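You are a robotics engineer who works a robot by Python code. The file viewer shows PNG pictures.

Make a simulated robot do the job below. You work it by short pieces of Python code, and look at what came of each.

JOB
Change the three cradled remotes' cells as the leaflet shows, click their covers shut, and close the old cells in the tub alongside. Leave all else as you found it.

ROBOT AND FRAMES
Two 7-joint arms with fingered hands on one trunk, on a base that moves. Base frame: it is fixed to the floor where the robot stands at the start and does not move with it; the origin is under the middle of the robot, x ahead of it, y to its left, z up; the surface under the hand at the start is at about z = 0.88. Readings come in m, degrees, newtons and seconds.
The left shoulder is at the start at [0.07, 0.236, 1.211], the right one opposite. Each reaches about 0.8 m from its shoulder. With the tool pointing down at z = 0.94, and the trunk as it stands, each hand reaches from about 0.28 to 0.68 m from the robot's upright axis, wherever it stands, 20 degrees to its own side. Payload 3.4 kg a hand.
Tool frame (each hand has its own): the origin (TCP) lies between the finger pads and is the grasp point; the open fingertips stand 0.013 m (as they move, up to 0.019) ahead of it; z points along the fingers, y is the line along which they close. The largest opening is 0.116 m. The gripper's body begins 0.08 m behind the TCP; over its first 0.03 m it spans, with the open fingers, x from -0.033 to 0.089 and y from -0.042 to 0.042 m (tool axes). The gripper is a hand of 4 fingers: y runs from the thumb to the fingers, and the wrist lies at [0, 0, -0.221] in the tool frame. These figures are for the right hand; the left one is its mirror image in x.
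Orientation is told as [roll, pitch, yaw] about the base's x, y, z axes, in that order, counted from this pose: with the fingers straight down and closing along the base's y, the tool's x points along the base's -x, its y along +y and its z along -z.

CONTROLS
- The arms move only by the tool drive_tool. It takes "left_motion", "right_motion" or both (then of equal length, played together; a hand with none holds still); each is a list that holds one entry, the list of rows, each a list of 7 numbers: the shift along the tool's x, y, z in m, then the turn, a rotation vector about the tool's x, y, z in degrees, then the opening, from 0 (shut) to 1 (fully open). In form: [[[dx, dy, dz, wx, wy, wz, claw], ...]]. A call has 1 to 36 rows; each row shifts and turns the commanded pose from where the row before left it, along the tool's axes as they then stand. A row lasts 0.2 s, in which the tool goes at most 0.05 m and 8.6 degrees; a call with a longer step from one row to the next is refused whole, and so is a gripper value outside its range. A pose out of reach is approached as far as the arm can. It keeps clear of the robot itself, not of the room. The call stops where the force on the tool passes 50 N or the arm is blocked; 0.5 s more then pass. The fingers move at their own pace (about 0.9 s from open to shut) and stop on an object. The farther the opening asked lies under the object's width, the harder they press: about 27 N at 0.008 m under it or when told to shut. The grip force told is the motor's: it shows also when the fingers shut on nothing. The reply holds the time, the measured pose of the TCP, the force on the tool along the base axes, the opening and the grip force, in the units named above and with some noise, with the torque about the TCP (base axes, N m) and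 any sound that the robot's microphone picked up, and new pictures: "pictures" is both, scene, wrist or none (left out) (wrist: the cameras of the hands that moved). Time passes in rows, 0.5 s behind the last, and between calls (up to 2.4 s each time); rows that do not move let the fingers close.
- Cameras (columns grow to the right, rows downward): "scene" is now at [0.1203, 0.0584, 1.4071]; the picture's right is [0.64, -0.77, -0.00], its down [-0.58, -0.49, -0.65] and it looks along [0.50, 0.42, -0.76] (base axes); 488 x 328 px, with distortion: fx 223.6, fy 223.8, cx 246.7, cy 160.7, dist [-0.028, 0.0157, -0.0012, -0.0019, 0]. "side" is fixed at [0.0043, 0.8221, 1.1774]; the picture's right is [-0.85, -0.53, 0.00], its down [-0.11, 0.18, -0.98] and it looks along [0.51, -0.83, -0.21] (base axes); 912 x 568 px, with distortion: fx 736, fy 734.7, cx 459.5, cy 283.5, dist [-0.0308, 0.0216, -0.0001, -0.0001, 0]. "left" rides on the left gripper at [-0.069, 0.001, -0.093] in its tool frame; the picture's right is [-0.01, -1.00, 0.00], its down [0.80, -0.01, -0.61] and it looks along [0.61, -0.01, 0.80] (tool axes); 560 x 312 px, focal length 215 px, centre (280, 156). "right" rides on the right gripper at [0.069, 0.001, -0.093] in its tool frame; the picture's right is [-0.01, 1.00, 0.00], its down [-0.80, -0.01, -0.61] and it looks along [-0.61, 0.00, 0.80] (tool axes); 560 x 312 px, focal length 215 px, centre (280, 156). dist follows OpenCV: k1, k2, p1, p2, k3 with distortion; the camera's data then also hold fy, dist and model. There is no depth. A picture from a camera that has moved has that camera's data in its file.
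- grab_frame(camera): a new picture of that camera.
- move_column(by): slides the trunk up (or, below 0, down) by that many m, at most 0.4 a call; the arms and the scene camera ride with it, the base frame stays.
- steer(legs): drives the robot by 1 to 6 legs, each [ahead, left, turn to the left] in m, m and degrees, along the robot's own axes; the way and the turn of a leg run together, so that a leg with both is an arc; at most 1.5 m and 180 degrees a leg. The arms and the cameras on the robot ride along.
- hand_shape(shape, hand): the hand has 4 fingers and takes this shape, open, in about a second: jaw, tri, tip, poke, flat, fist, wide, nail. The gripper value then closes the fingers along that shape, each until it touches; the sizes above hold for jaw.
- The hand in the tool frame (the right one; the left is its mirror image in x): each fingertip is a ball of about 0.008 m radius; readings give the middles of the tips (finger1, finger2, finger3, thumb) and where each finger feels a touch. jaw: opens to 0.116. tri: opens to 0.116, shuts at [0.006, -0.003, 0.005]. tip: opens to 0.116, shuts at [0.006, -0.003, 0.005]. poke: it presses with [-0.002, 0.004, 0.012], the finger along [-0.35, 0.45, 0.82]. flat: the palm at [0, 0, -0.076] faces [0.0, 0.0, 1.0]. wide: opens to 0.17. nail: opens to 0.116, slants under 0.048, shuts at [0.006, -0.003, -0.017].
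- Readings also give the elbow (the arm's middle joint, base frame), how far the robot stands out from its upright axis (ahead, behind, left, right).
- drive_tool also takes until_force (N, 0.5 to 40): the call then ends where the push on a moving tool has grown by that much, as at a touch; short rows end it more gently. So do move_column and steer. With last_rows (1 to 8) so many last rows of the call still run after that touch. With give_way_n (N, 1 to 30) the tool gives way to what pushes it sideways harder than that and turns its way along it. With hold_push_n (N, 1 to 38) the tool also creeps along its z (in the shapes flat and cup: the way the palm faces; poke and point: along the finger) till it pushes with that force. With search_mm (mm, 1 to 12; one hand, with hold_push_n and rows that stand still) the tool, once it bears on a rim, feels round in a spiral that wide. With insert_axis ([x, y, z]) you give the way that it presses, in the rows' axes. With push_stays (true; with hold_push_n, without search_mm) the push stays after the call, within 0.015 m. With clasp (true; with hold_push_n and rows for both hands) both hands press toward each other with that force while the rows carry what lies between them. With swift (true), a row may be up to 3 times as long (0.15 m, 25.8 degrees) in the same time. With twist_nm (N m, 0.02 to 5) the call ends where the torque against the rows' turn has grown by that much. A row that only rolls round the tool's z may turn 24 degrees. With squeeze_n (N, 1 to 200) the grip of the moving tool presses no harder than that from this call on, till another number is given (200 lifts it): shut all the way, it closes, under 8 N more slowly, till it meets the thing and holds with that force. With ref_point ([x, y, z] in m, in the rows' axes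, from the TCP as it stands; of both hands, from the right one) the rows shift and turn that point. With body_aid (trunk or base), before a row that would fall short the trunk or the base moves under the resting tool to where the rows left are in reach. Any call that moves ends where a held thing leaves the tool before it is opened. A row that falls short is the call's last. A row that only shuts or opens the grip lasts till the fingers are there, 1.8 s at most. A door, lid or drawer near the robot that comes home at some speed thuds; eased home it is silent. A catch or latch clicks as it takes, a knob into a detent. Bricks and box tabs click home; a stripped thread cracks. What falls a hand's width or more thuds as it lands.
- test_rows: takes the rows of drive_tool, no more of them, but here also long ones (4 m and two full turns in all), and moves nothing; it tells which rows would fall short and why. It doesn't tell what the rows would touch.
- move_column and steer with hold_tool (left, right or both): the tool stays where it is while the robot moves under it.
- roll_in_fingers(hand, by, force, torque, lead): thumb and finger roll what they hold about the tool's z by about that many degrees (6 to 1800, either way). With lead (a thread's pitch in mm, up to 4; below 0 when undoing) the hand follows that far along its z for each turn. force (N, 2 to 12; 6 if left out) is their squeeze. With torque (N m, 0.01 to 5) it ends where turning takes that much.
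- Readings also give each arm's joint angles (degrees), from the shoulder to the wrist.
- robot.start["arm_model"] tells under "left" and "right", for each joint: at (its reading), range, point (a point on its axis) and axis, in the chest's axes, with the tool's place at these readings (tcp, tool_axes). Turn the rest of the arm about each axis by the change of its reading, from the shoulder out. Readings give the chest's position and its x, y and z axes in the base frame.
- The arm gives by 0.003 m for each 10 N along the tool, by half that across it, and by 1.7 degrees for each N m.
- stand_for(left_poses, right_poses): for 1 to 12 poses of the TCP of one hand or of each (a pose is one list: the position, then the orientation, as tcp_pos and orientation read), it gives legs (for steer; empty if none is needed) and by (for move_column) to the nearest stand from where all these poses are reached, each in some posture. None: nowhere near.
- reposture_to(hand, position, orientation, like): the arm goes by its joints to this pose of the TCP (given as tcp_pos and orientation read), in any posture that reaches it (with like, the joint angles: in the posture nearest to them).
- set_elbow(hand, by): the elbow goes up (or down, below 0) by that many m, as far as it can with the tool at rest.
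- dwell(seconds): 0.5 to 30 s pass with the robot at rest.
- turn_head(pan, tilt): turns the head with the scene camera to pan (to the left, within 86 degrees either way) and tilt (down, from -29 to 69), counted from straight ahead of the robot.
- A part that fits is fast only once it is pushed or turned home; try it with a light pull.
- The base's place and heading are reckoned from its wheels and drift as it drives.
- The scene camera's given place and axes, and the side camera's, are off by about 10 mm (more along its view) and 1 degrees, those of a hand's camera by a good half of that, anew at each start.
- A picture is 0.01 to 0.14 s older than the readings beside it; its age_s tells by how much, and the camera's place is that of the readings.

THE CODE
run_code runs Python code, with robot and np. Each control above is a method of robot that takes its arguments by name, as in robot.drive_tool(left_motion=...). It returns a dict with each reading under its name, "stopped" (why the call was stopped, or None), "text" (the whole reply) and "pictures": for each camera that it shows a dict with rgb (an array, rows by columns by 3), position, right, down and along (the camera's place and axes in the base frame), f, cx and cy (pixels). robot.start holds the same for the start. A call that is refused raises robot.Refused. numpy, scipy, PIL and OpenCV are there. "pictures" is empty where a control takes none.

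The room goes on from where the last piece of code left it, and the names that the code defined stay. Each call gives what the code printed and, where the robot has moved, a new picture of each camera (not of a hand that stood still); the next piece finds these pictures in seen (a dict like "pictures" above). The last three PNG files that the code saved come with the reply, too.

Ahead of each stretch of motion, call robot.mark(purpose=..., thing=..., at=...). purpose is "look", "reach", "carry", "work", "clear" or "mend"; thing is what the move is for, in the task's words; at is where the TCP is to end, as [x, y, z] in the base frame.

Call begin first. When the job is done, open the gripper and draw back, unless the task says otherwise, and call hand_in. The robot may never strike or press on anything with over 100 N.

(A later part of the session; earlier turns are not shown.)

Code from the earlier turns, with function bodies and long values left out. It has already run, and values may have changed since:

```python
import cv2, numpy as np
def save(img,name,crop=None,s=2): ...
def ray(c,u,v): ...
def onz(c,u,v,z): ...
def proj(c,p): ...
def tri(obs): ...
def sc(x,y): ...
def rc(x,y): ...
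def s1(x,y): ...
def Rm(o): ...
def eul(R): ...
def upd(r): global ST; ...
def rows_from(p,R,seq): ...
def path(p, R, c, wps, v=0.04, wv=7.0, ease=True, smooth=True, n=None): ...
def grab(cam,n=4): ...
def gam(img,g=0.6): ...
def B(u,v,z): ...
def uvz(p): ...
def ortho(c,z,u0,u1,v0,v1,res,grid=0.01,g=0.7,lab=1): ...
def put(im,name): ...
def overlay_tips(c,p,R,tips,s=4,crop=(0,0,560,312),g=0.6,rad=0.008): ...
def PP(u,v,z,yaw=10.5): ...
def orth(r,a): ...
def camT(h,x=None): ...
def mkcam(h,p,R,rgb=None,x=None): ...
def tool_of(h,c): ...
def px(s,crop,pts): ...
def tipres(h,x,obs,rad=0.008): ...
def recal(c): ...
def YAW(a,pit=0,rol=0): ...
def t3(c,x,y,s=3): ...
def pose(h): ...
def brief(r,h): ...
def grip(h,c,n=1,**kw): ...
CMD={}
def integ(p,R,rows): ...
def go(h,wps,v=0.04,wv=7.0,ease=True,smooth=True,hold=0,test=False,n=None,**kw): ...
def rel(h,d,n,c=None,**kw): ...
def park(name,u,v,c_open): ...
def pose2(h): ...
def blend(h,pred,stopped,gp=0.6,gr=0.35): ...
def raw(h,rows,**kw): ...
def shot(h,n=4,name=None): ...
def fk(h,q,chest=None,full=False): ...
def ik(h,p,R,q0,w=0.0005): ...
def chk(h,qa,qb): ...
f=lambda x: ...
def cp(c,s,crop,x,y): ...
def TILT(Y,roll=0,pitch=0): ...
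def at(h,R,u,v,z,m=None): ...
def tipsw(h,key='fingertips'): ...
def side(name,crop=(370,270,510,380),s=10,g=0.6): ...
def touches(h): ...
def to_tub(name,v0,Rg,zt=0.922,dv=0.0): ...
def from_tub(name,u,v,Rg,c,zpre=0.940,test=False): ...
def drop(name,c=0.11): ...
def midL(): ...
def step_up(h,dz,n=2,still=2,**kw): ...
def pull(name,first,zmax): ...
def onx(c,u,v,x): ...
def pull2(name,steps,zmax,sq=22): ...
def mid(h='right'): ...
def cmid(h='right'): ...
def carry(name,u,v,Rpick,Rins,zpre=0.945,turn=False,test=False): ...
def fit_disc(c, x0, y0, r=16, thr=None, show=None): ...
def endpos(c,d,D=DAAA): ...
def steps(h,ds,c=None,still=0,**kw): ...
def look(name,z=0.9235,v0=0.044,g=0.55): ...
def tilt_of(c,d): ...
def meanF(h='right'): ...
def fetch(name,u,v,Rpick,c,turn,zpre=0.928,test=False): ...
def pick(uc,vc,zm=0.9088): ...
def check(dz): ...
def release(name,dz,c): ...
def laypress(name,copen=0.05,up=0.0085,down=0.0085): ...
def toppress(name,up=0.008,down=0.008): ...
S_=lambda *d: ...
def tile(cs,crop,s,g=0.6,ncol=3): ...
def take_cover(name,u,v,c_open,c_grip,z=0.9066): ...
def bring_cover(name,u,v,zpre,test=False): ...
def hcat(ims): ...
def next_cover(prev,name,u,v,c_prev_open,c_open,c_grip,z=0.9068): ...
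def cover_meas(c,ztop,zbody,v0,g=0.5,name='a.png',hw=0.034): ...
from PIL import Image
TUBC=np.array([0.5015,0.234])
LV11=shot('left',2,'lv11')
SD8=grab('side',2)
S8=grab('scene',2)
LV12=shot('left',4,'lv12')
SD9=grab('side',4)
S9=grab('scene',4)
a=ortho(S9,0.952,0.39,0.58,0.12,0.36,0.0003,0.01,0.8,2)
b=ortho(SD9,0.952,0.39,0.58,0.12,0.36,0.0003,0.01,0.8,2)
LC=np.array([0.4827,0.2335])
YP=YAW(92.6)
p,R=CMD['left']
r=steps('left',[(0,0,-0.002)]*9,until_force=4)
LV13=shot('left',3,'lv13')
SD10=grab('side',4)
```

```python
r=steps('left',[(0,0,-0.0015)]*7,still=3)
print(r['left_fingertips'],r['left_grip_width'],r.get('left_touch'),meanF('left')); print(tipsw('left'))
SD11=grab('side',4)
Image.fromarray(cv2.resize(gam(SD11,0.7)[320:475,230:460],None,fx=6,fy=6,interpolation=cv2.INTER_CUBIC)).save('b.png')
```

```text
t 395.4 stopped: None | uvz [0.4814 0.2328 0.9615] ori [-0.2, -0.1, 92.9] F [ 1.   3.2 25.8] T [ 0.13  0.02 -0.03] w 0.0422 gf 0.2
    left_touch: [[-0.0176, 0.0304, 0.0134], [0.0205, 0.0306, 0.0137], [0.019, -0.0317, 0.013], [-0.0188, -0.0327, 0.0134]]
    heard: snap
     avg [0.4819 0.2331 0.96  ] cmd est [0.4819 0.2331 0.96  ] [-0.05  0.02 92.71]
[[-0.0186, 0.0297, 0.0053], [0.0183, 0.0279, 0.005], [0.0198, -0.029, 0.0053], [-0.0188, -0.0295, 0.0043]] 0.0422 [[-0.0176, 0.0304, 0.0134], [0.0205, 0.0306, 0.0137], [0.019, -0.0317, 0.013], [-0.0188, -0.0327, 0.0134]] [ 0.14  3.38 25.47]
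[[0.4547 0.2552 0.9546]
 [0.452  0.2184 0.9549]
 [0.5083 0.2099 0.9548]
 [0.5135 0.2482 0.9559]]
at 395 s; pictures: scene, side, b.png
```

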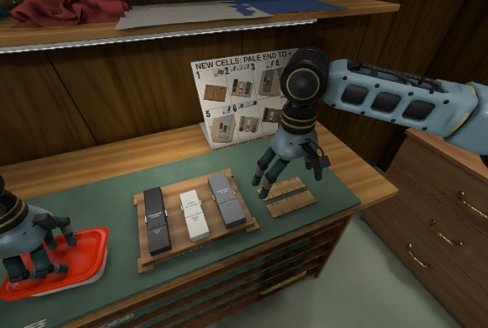

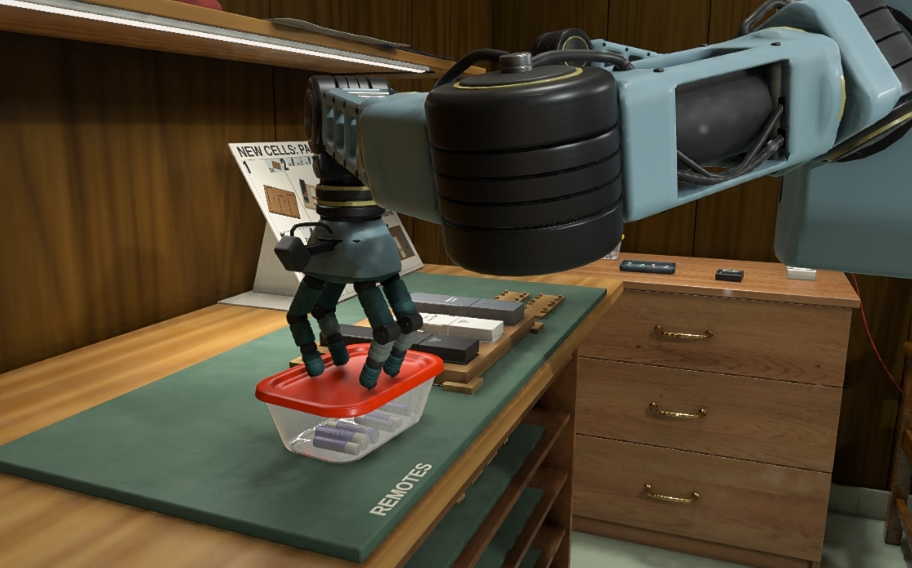

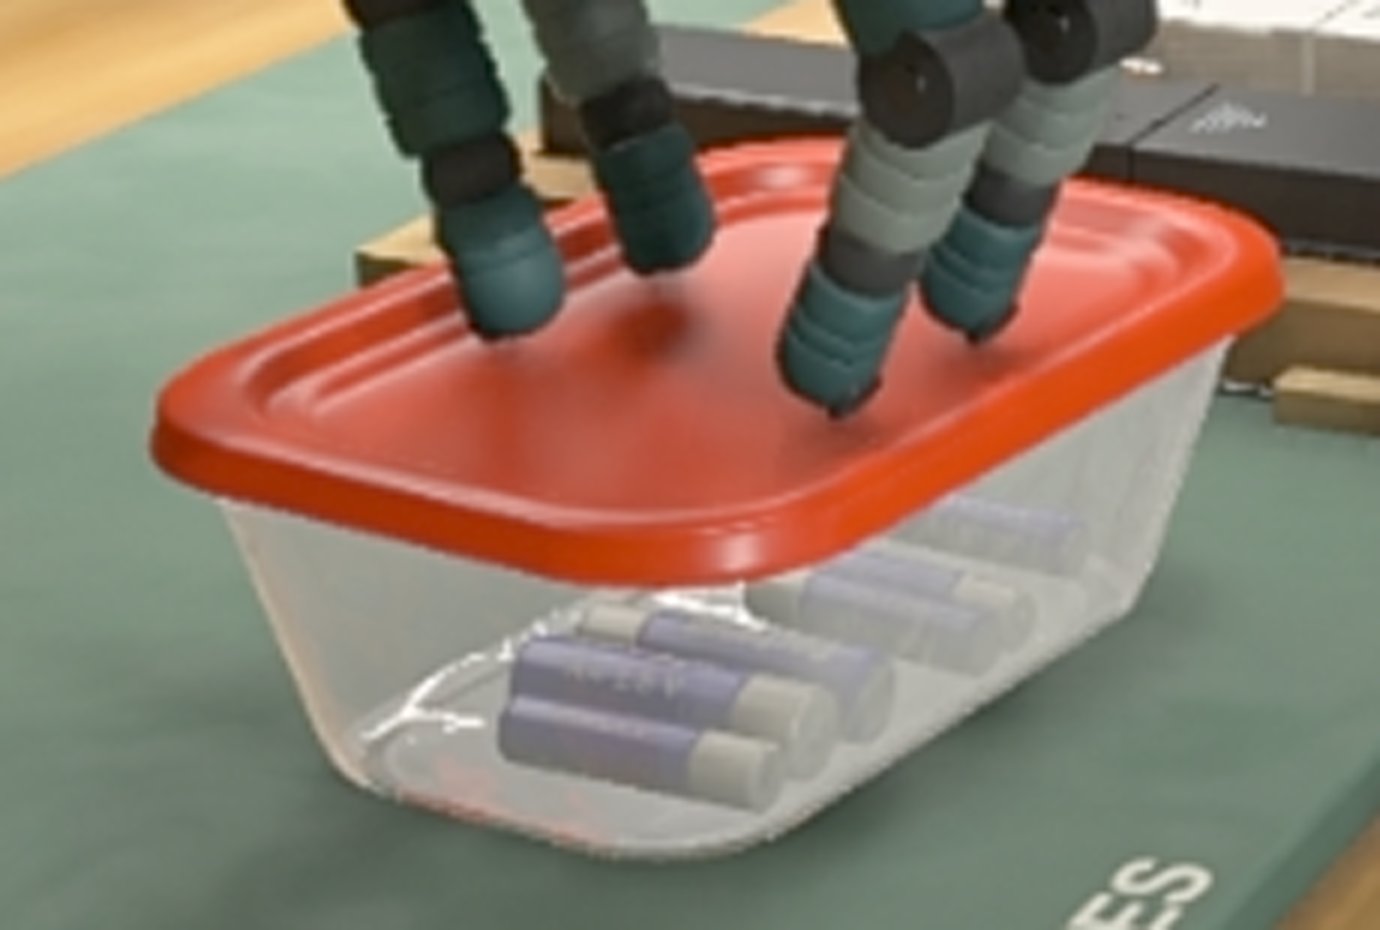

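```python
p,R=CMD['left']; CMD['left']=(B(0.4825,0.2338,0.9499),R)
robot.mark(purpose="work", thing="red lid (light check pull)", at=[float(x) for x in B(*LC,0.955)])
r=go('left',[(B(*LC,0.968),YP,0.25,0.009),(B(*LC,0.979),YP,0.40,0.006),(B(*LC,0.98),YP,0.60,0.0005),(B(*LC,0.972),YP,0.755,0.004)],ease=False,hold=1)
print(r['left_fingertips'],r['left_grip_width'],r.get('left_touch')); print(tipsw('left'))
LV14=shot('left',3,'lv14')
Image.fromarray(ortho(LV14,0.949,0.39,0.58,0.12,0.33,0.0002,0.01,0.8,2)).save('a.png')
SD12=grab('side',4)
Image.fromarray(cv2.resize(gam(SD12,0.7)[320:475,230:460],None,fx=6,fy=6,interpolation=cv2.INTER_CUBIC)).save('b.png')
```

```text
t 397.9 stopped: None | uvz [0.4812 0.2333 0.9719] ori [0.0, 0.1, 92.9] F [-0.7 -0.6 -0.1] T [0.01 0.02 0.  ] w 0.1295 gf 0.1
     avg [0.482  0.2331 0.9722] cmd est [0.4824 0.2333 0.9721] [-0.02  0.03 92.68]
[[-0.0192, 0.0726, 0.0012], [0.0196, 0.0714, 0.0014], [0.0188, -0.0719, 0.0007], [-0.0174, -0.072, 0.0004]] 0.1295 None
[[0.4123 0.261  0.9709]
 [0.4087 0.2224 0.9708]
 [0.551  0.2056 0.9716]
 [0.5556 0.2415 0.9718]]
at 398 s; pictures: scene, left, side, a.png, b.png
```

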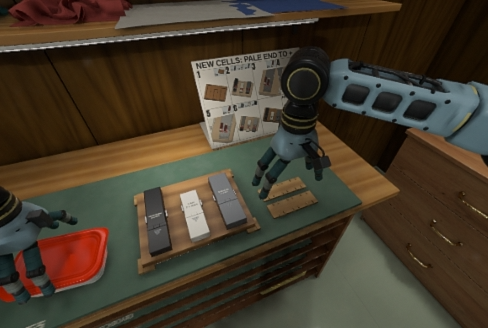

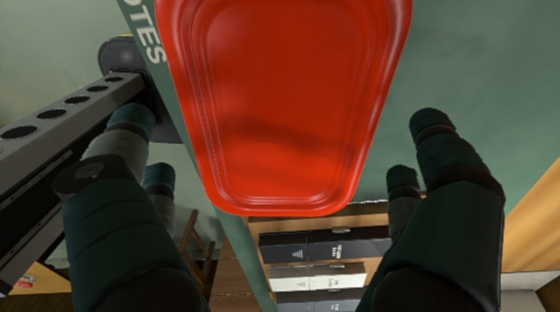

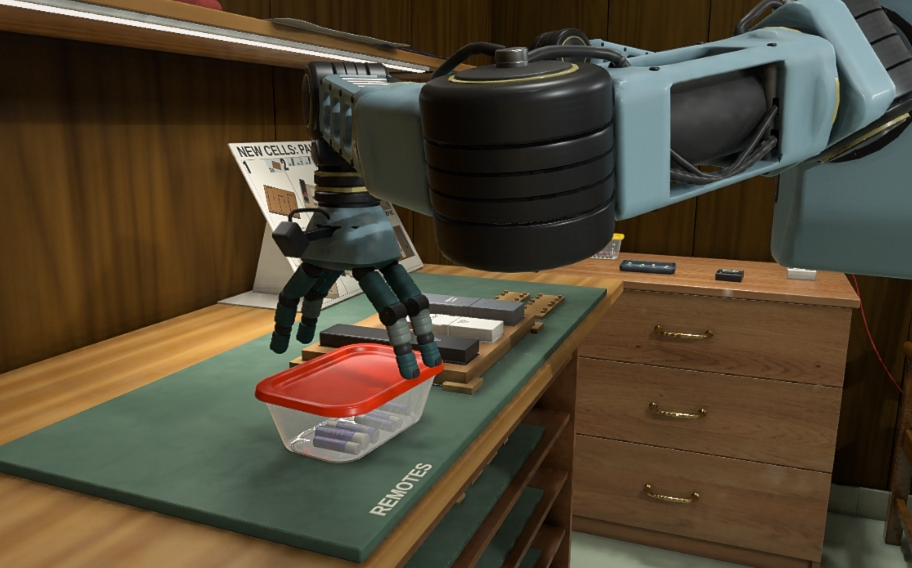

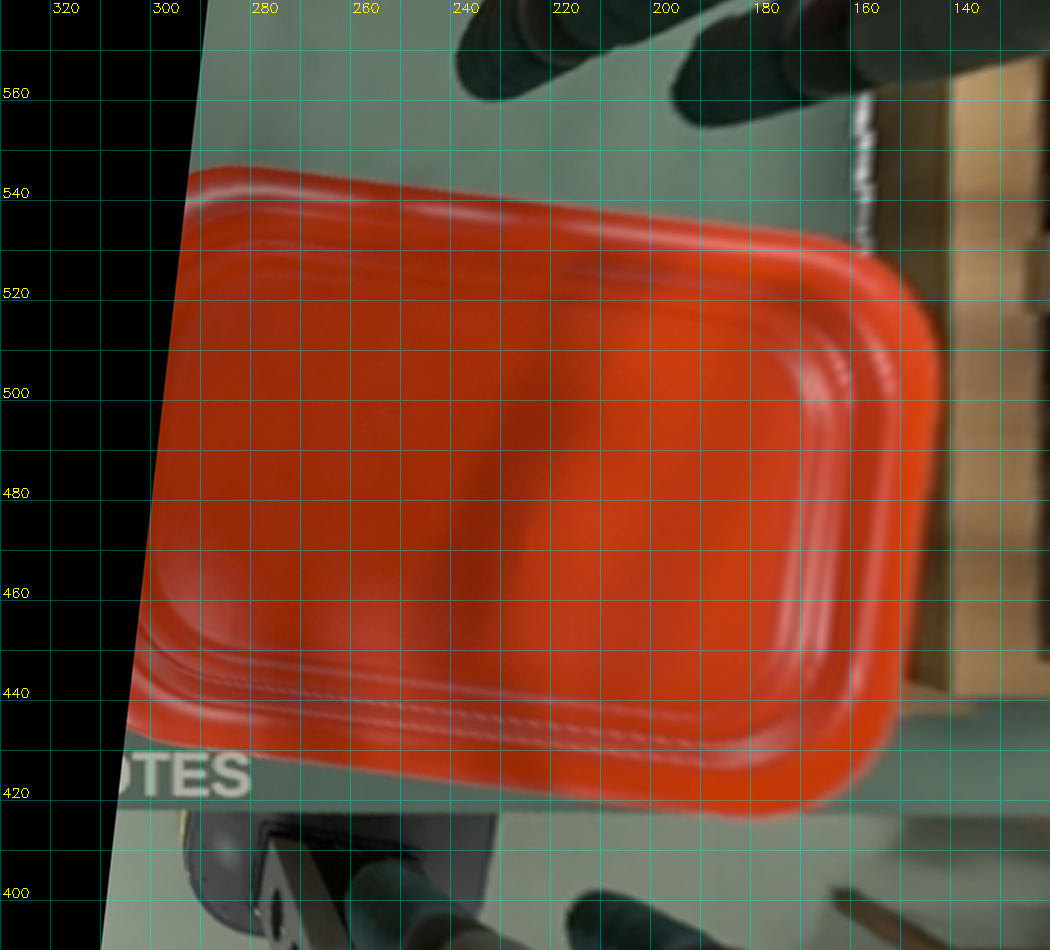

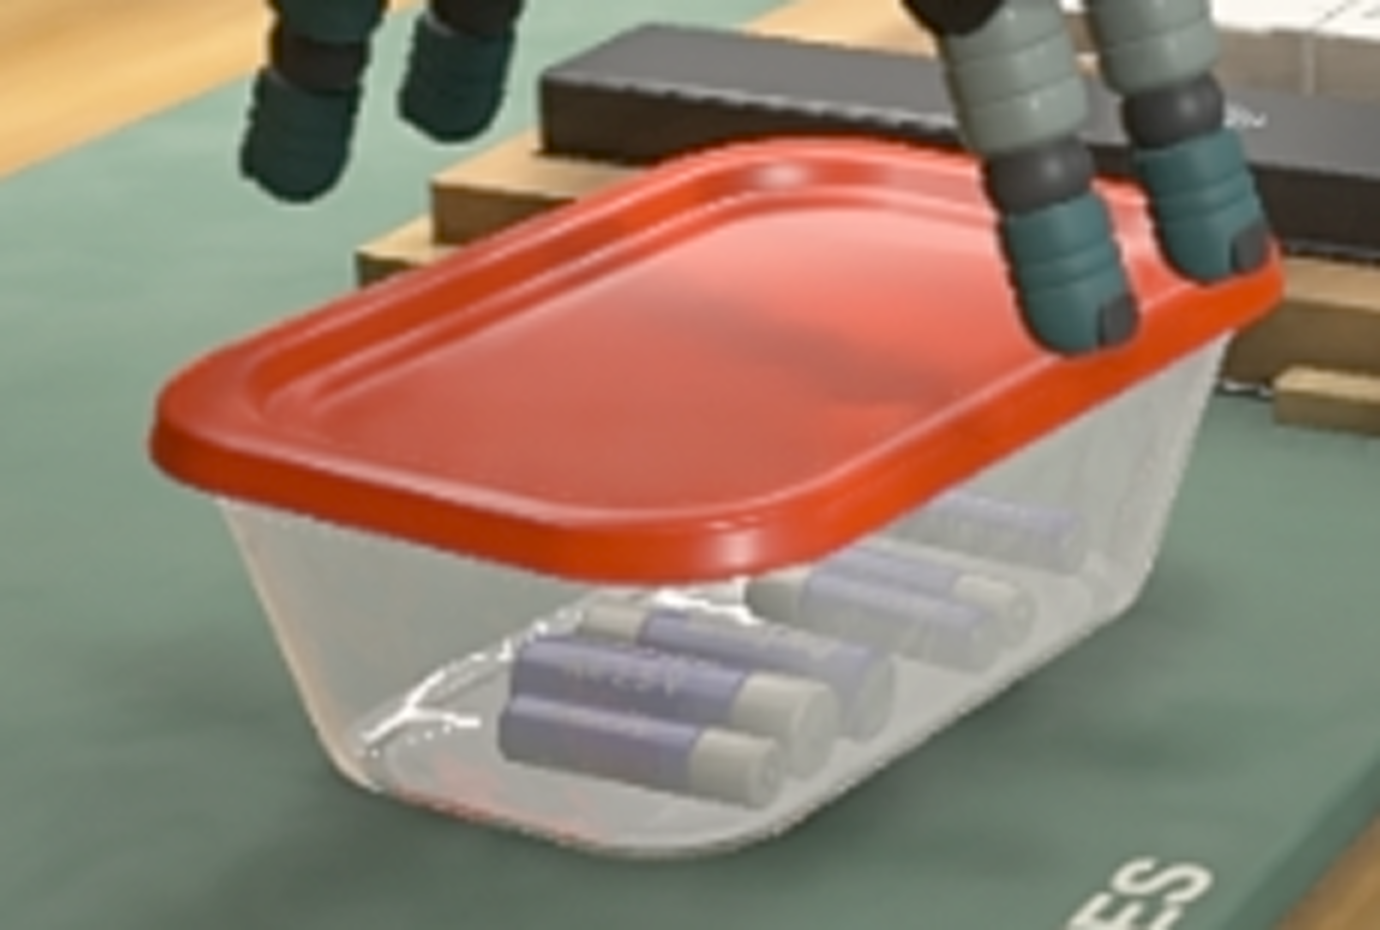

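```python
r=go('left',[(B(0.4824,0.2333,0.9505),YP,0.735)],v=0.009)
r=raw('left',[[0,0,0,0,0,0,0.69],[0,0,0,0,0,0,0.655],[0,0,0,0,0,0,0.655]],squeeze_n=9)
print(r['left_fingertips'],r['left_grip_width'],r.get('left_touch')); print(tipsw('left'))
tt=r.get('left_touch')
if tt and sum(t is not None for t in tt)>=3:
    r=steps('left',[(0,0,0.002)]*3,still=2)
    print(r['left_grip_width'],r.get('left_touch'),meanF('left'))
SD13=grab('side',4)
a=cv2.resize(gam(SD12,0.7)[330:475,245:455],None,fx=3.8,fy=3.8,interpolation=cv2.INTER_CUBIC)
b=cv2.resize(gam(SD13,0.7)[330:475,245:455],None,fx=3.8,fy=3.8,interpolation=cv2.INTER_CUBIC)
Image.fromarray(np.hstack([a,b])).save('b.png')
```

```text
t 399.2 stopped: None | uvz [0.4825 0.2333 0.9486] ori [0.0, 0.1, 92.9] F [-0.3  0.2 -0.8] T [-0.   -0.01 -0.02] w 0.1256 gf 0.1
     avg [0.4827 0.234  0.949 ] cmd est [0.4825 0.2336 0.9499] [-0.01  0.02 92.67]
t 400.4 stopped: None | uvz [0.4822 0.233  0.9506] ori [0.0, 0.1, 92.9] F [-0.5 -0.1  1.7] T [-0.01  0.01  0.01] w 0.1137 gf 8.1
    left_touch: [[-0.0194, 0.0595, -0.0007], [0.0189, 0.0586, -0.0013], [0.0193, -0.0575, -0.0009], [-0.0181, -0.0584, -0.0018]]
     avg [0.4823 0.2334 0.9502] cmd est [0.4825 0.2335 0.95  ] [-0.01  0.02 92.69]
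[[-0.0191, 0.0659, 0.004], [0.0195, 0.0657, 0.0038], [0.0195, -0.0652, 0.0051], [-0.0179, -0.0652, 0.0048]] 0.1137 [[-0.0194, 0.0595, -0.0007], [0.0189, 0.0586, -0.0013], [0.0193, -0.0575, -0.0009], [-0.0181, -0.0584, -0.0018]]
[[0.4192 0.2605 0.9461]
 [0.4147 0.2221 0.9463]
 [0.5446 0.2061 0.9452]
 [0.5492 0.2432 0.9454]]
t 402.0 stopped: None | uvz [0.4804 0.234  0.9565] ori [0.0, 0.1, 92.9] F [ 0.5  0.3 -0.6] T [-0.01 -0.01  0.01] w 0.113 gf 4.4
    left_touch: [[-0.0197, 0.0593, 0.0002], [0.0181, 0.0587, 0.0002], [0.0191, -0.0581, -0.0011], [-0.0178, -0.0586, -0.0017]]
     avg [0.4809 0.2335 0.9563] cmd est [0.4818 0.2335 0.9561] [-0.03  0.05 92.74]
0.113 [[-0.0197, 0.0593, 0.0002], [0.0181, 0.0587, 0.0002], [0.0191, -0.0581, -0.0011], [-0.0178, -0.0586, -0.0017]] [-0.08  0.03 -1.32]
at 402 s; pictures: scene, left, side, b.png
```

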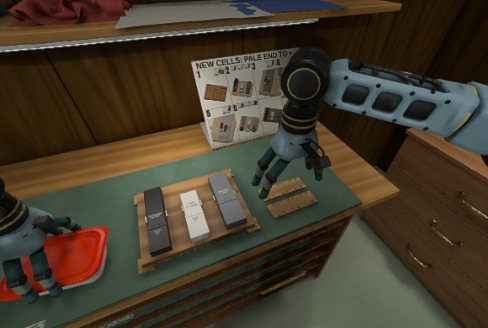

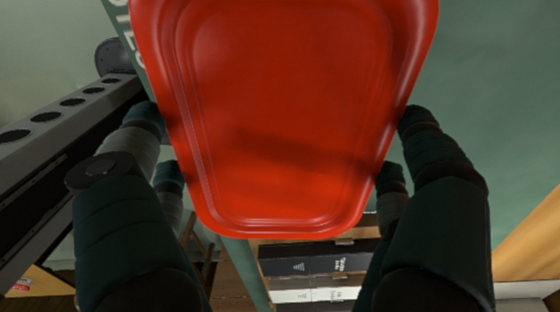

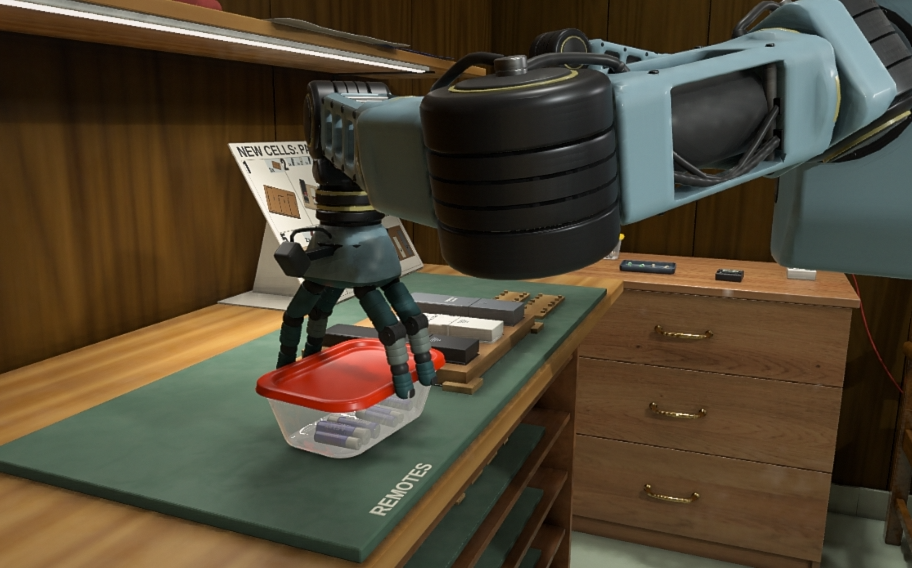

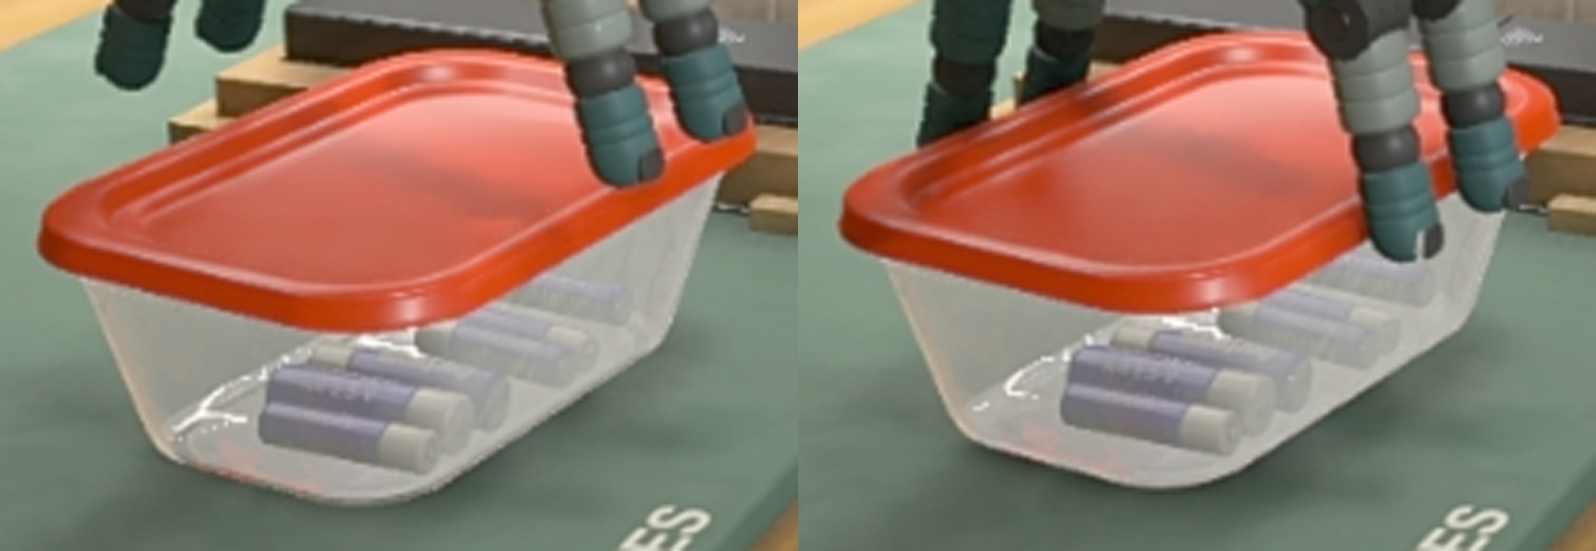

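```python
robot.mark(purpose="carry", thing="closed tub back to its place", at=[float(x) for x in B(*TUBC,0.95)])
YT=YAW(99.5)
r=go('left',[(B(0.499,0.234,0.956),YT,0.655,0.007),(B(*TUBC,0.9535),YT,0.655,0.004),(B(*TUBC,0.9497),YT,0.655,0.003)],wv=3,ease=False,hold=2)
print(r['left_grip_width'],r.get('left_touch'),meanF('left'))
SD14=grab('side',3)
Image.fromarray(cv2.resize(gam(SD14,0.7)[320:475,220:450],None,fx=5,fy=5,interpolation=cv2.INTER_CUBIC)).save('b.png')
```

```text
t 404.4 stopped: None | uvz [0.502  0.2334 0.9517] ori [0.0, -0.3, 99.5] F [ 0.1 -0.2  2.4] T [0.01 0.06 0.03] w 0.1125 gf 6.2
    left_touch: [[-0.019, 0.0591, 0.0003], [0.019, 0.0596, 0.0003], [0.0191, -0.0575, -0.0004], [-0.0174, -0.0577, 0.0003]]
     avg [0.503  0.2339 0.951 ] cmd est [0.5021 0.234  0.9502] [ 0.02 -0.14 99.49]
0.1125 [[-0.019, 0.0591, 0.0003], [0.019, 0.0596, 0.0003], [0.0191, -0.0575, -0.0004], [-0.0174, -0.0577, 0.0003]] [0.09 0.42 2.84]
at 404 s; pictures: scene, left, side, b.png
```

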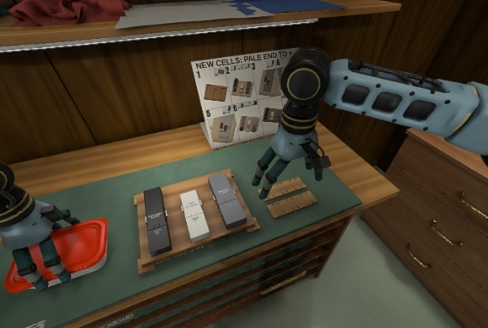

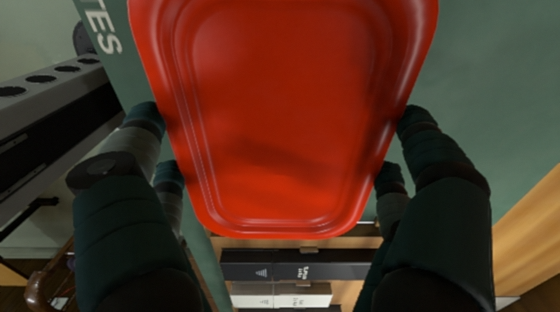

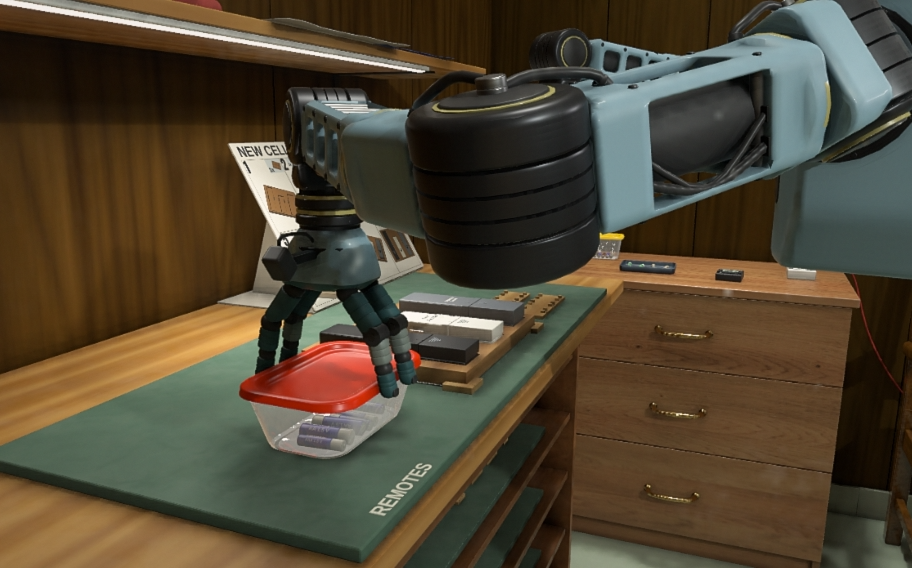

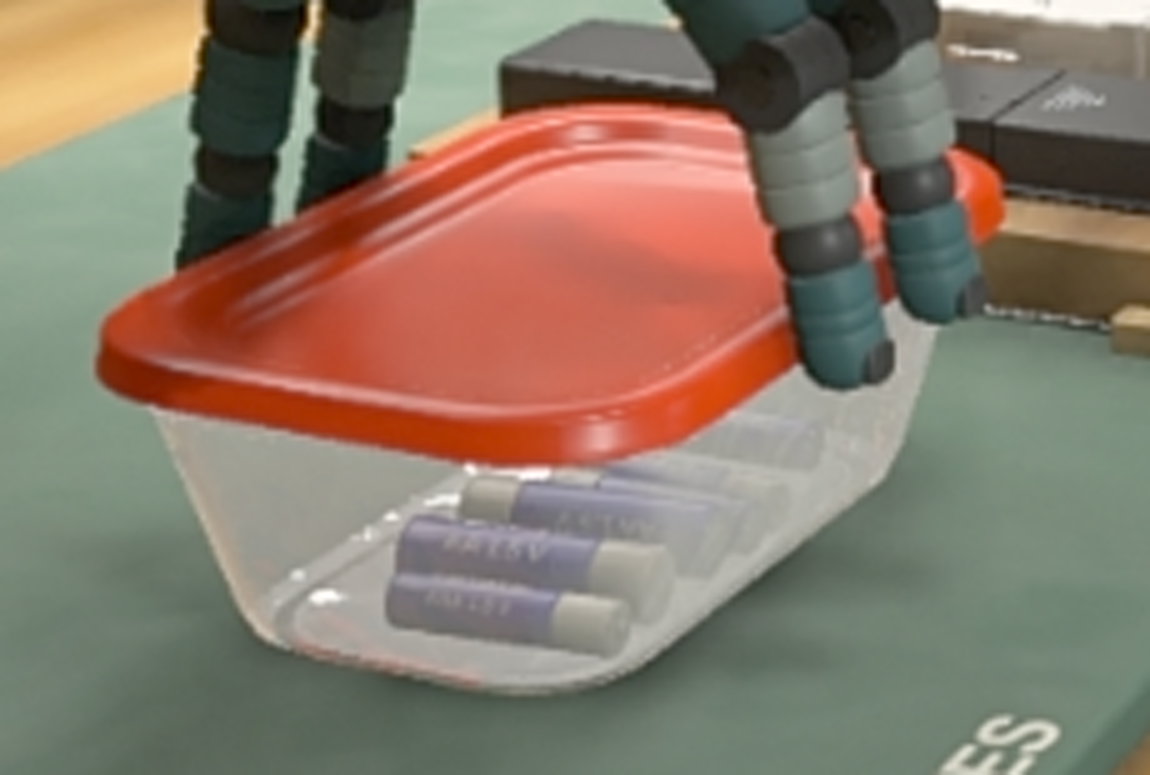

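```python
robot.mark(purpose="clear", thing="closed tub", at=[float(x) for x in B(0.50,0.245,1.04)])
raw('left',[[0,0,0,0,0,0,0.73],[0,0,0,0,0,0,0.80]],squeeze_n=200)
p,R=CMD['left']
r=go('left',[(B(0.502,0.234,0.98),R,0.88,0.02),(B(0.50,0.245,1.04),R,1.0,0.03)])
LVF=shot('left',4,'lvf'); RVF=shot('right',4,'rvf'); SDF=grab('side',4); SF=grab('scene',4)
Image.fromarray(cv2.resize(gam(SDF,0.7)[270:475,220:580],None,fx=4.2,fy=4.2,interpolation=cv2.INTER_CUBIC)).save('a.png')
Image.fromarray(cv2.resize(gam(LVF,0.7),None,fx=2.6,fy=2.6,interpolation=cv2.INTER_CUBIC)).save('b.png')
Image.fromarray(cv2.resize(gam(SF,0.7)[40:305,0:340],None,fx=4,fy=4,interpolation=cv2.INTER_CUBIC)).save('c.png')
```

```text
t 406.2 stopped: None | uvz [0.5019 0.2333 0.9515] ori [0.0, -0.2, 99.4] F [ 0.5 -0.4 -0.3] T [ 0.03 -0.01 -0.07] w 0.1355 gf 0.0
     avg [0.5029 0.2338 0.9508] cmd est [0.5023 0.2339 0.9504] [ 0.03 -0.16 99.49]
t 407.8 stopped: None | uvz [0.5008 0.2451 1.0398] ori [0.0, -0.2, 99.5] F [-0.2  0.6  0.3] T [-0.01  0.    0.01] w 0.1685 gf 0.1
     avg [0.5004 0.2458 1.0397] cmd est [0.5002 0.2453 1.0399] [ 0.03 -0.2  99.49]
at 408 s; pictures: scene, left, side, a.png, b.png, c.png
```

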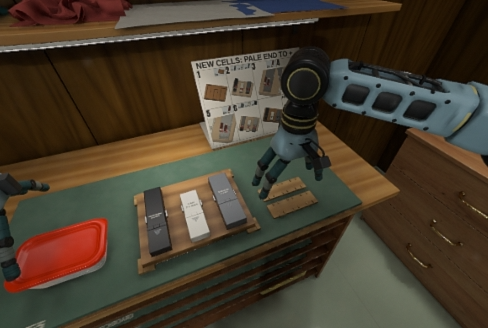

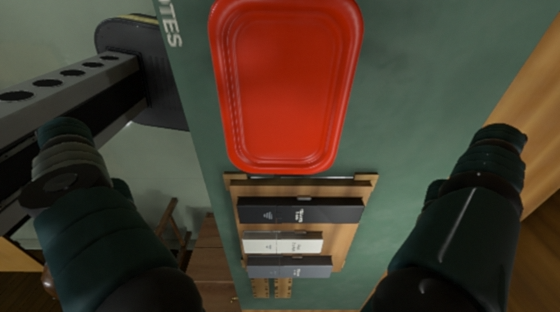

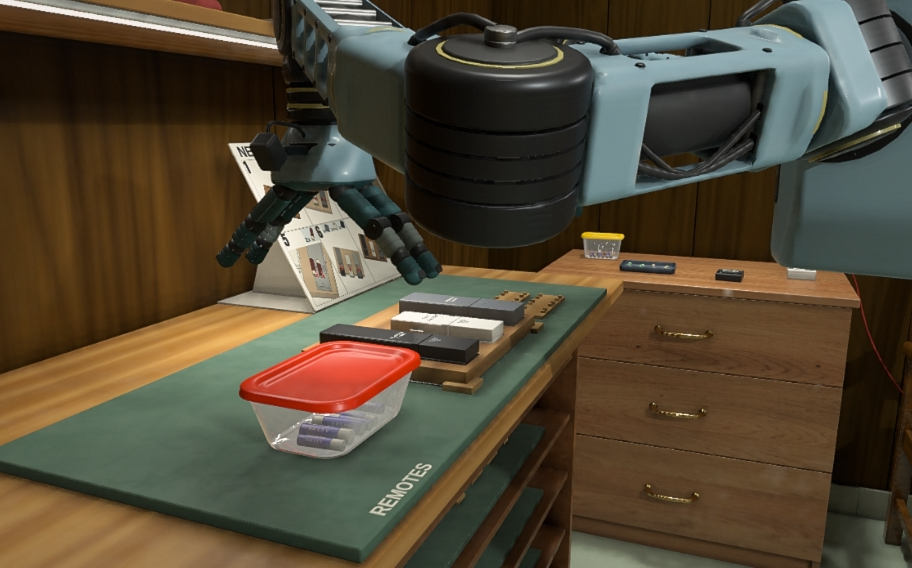

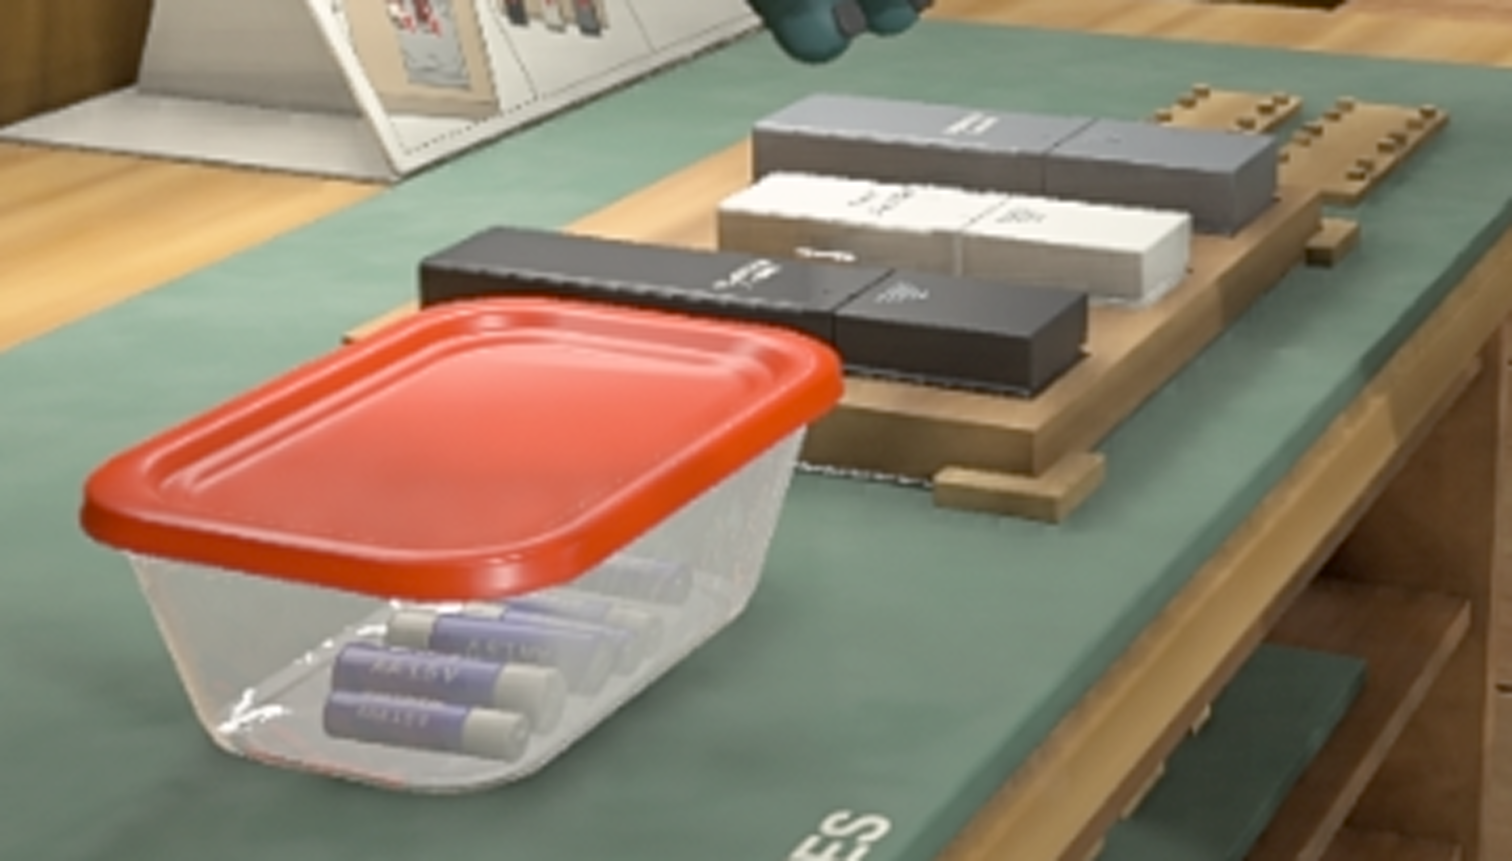

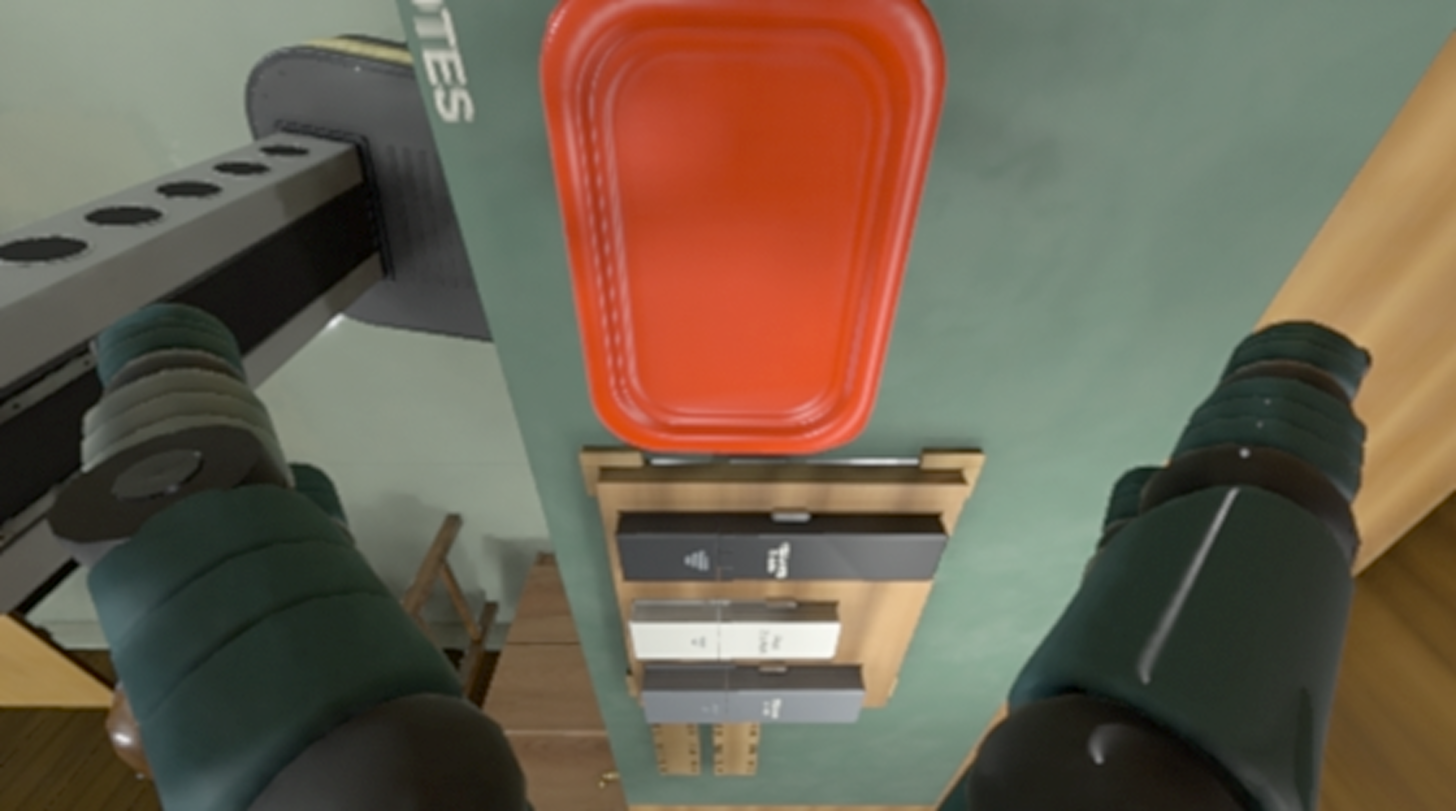

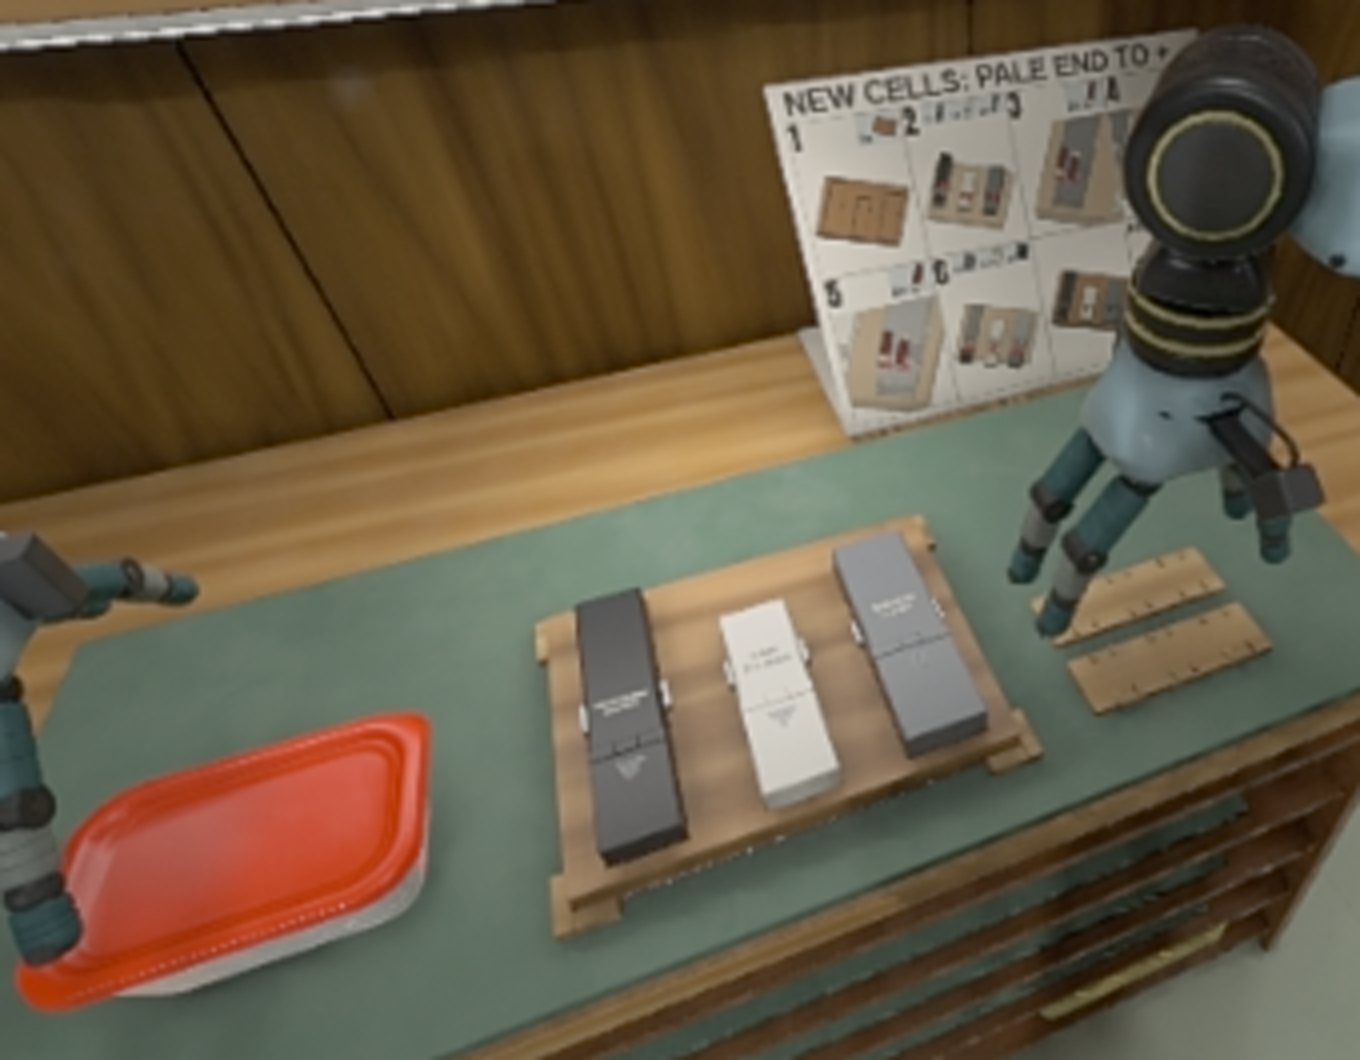

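Request:
hand_in()

```text
Handed in.
```

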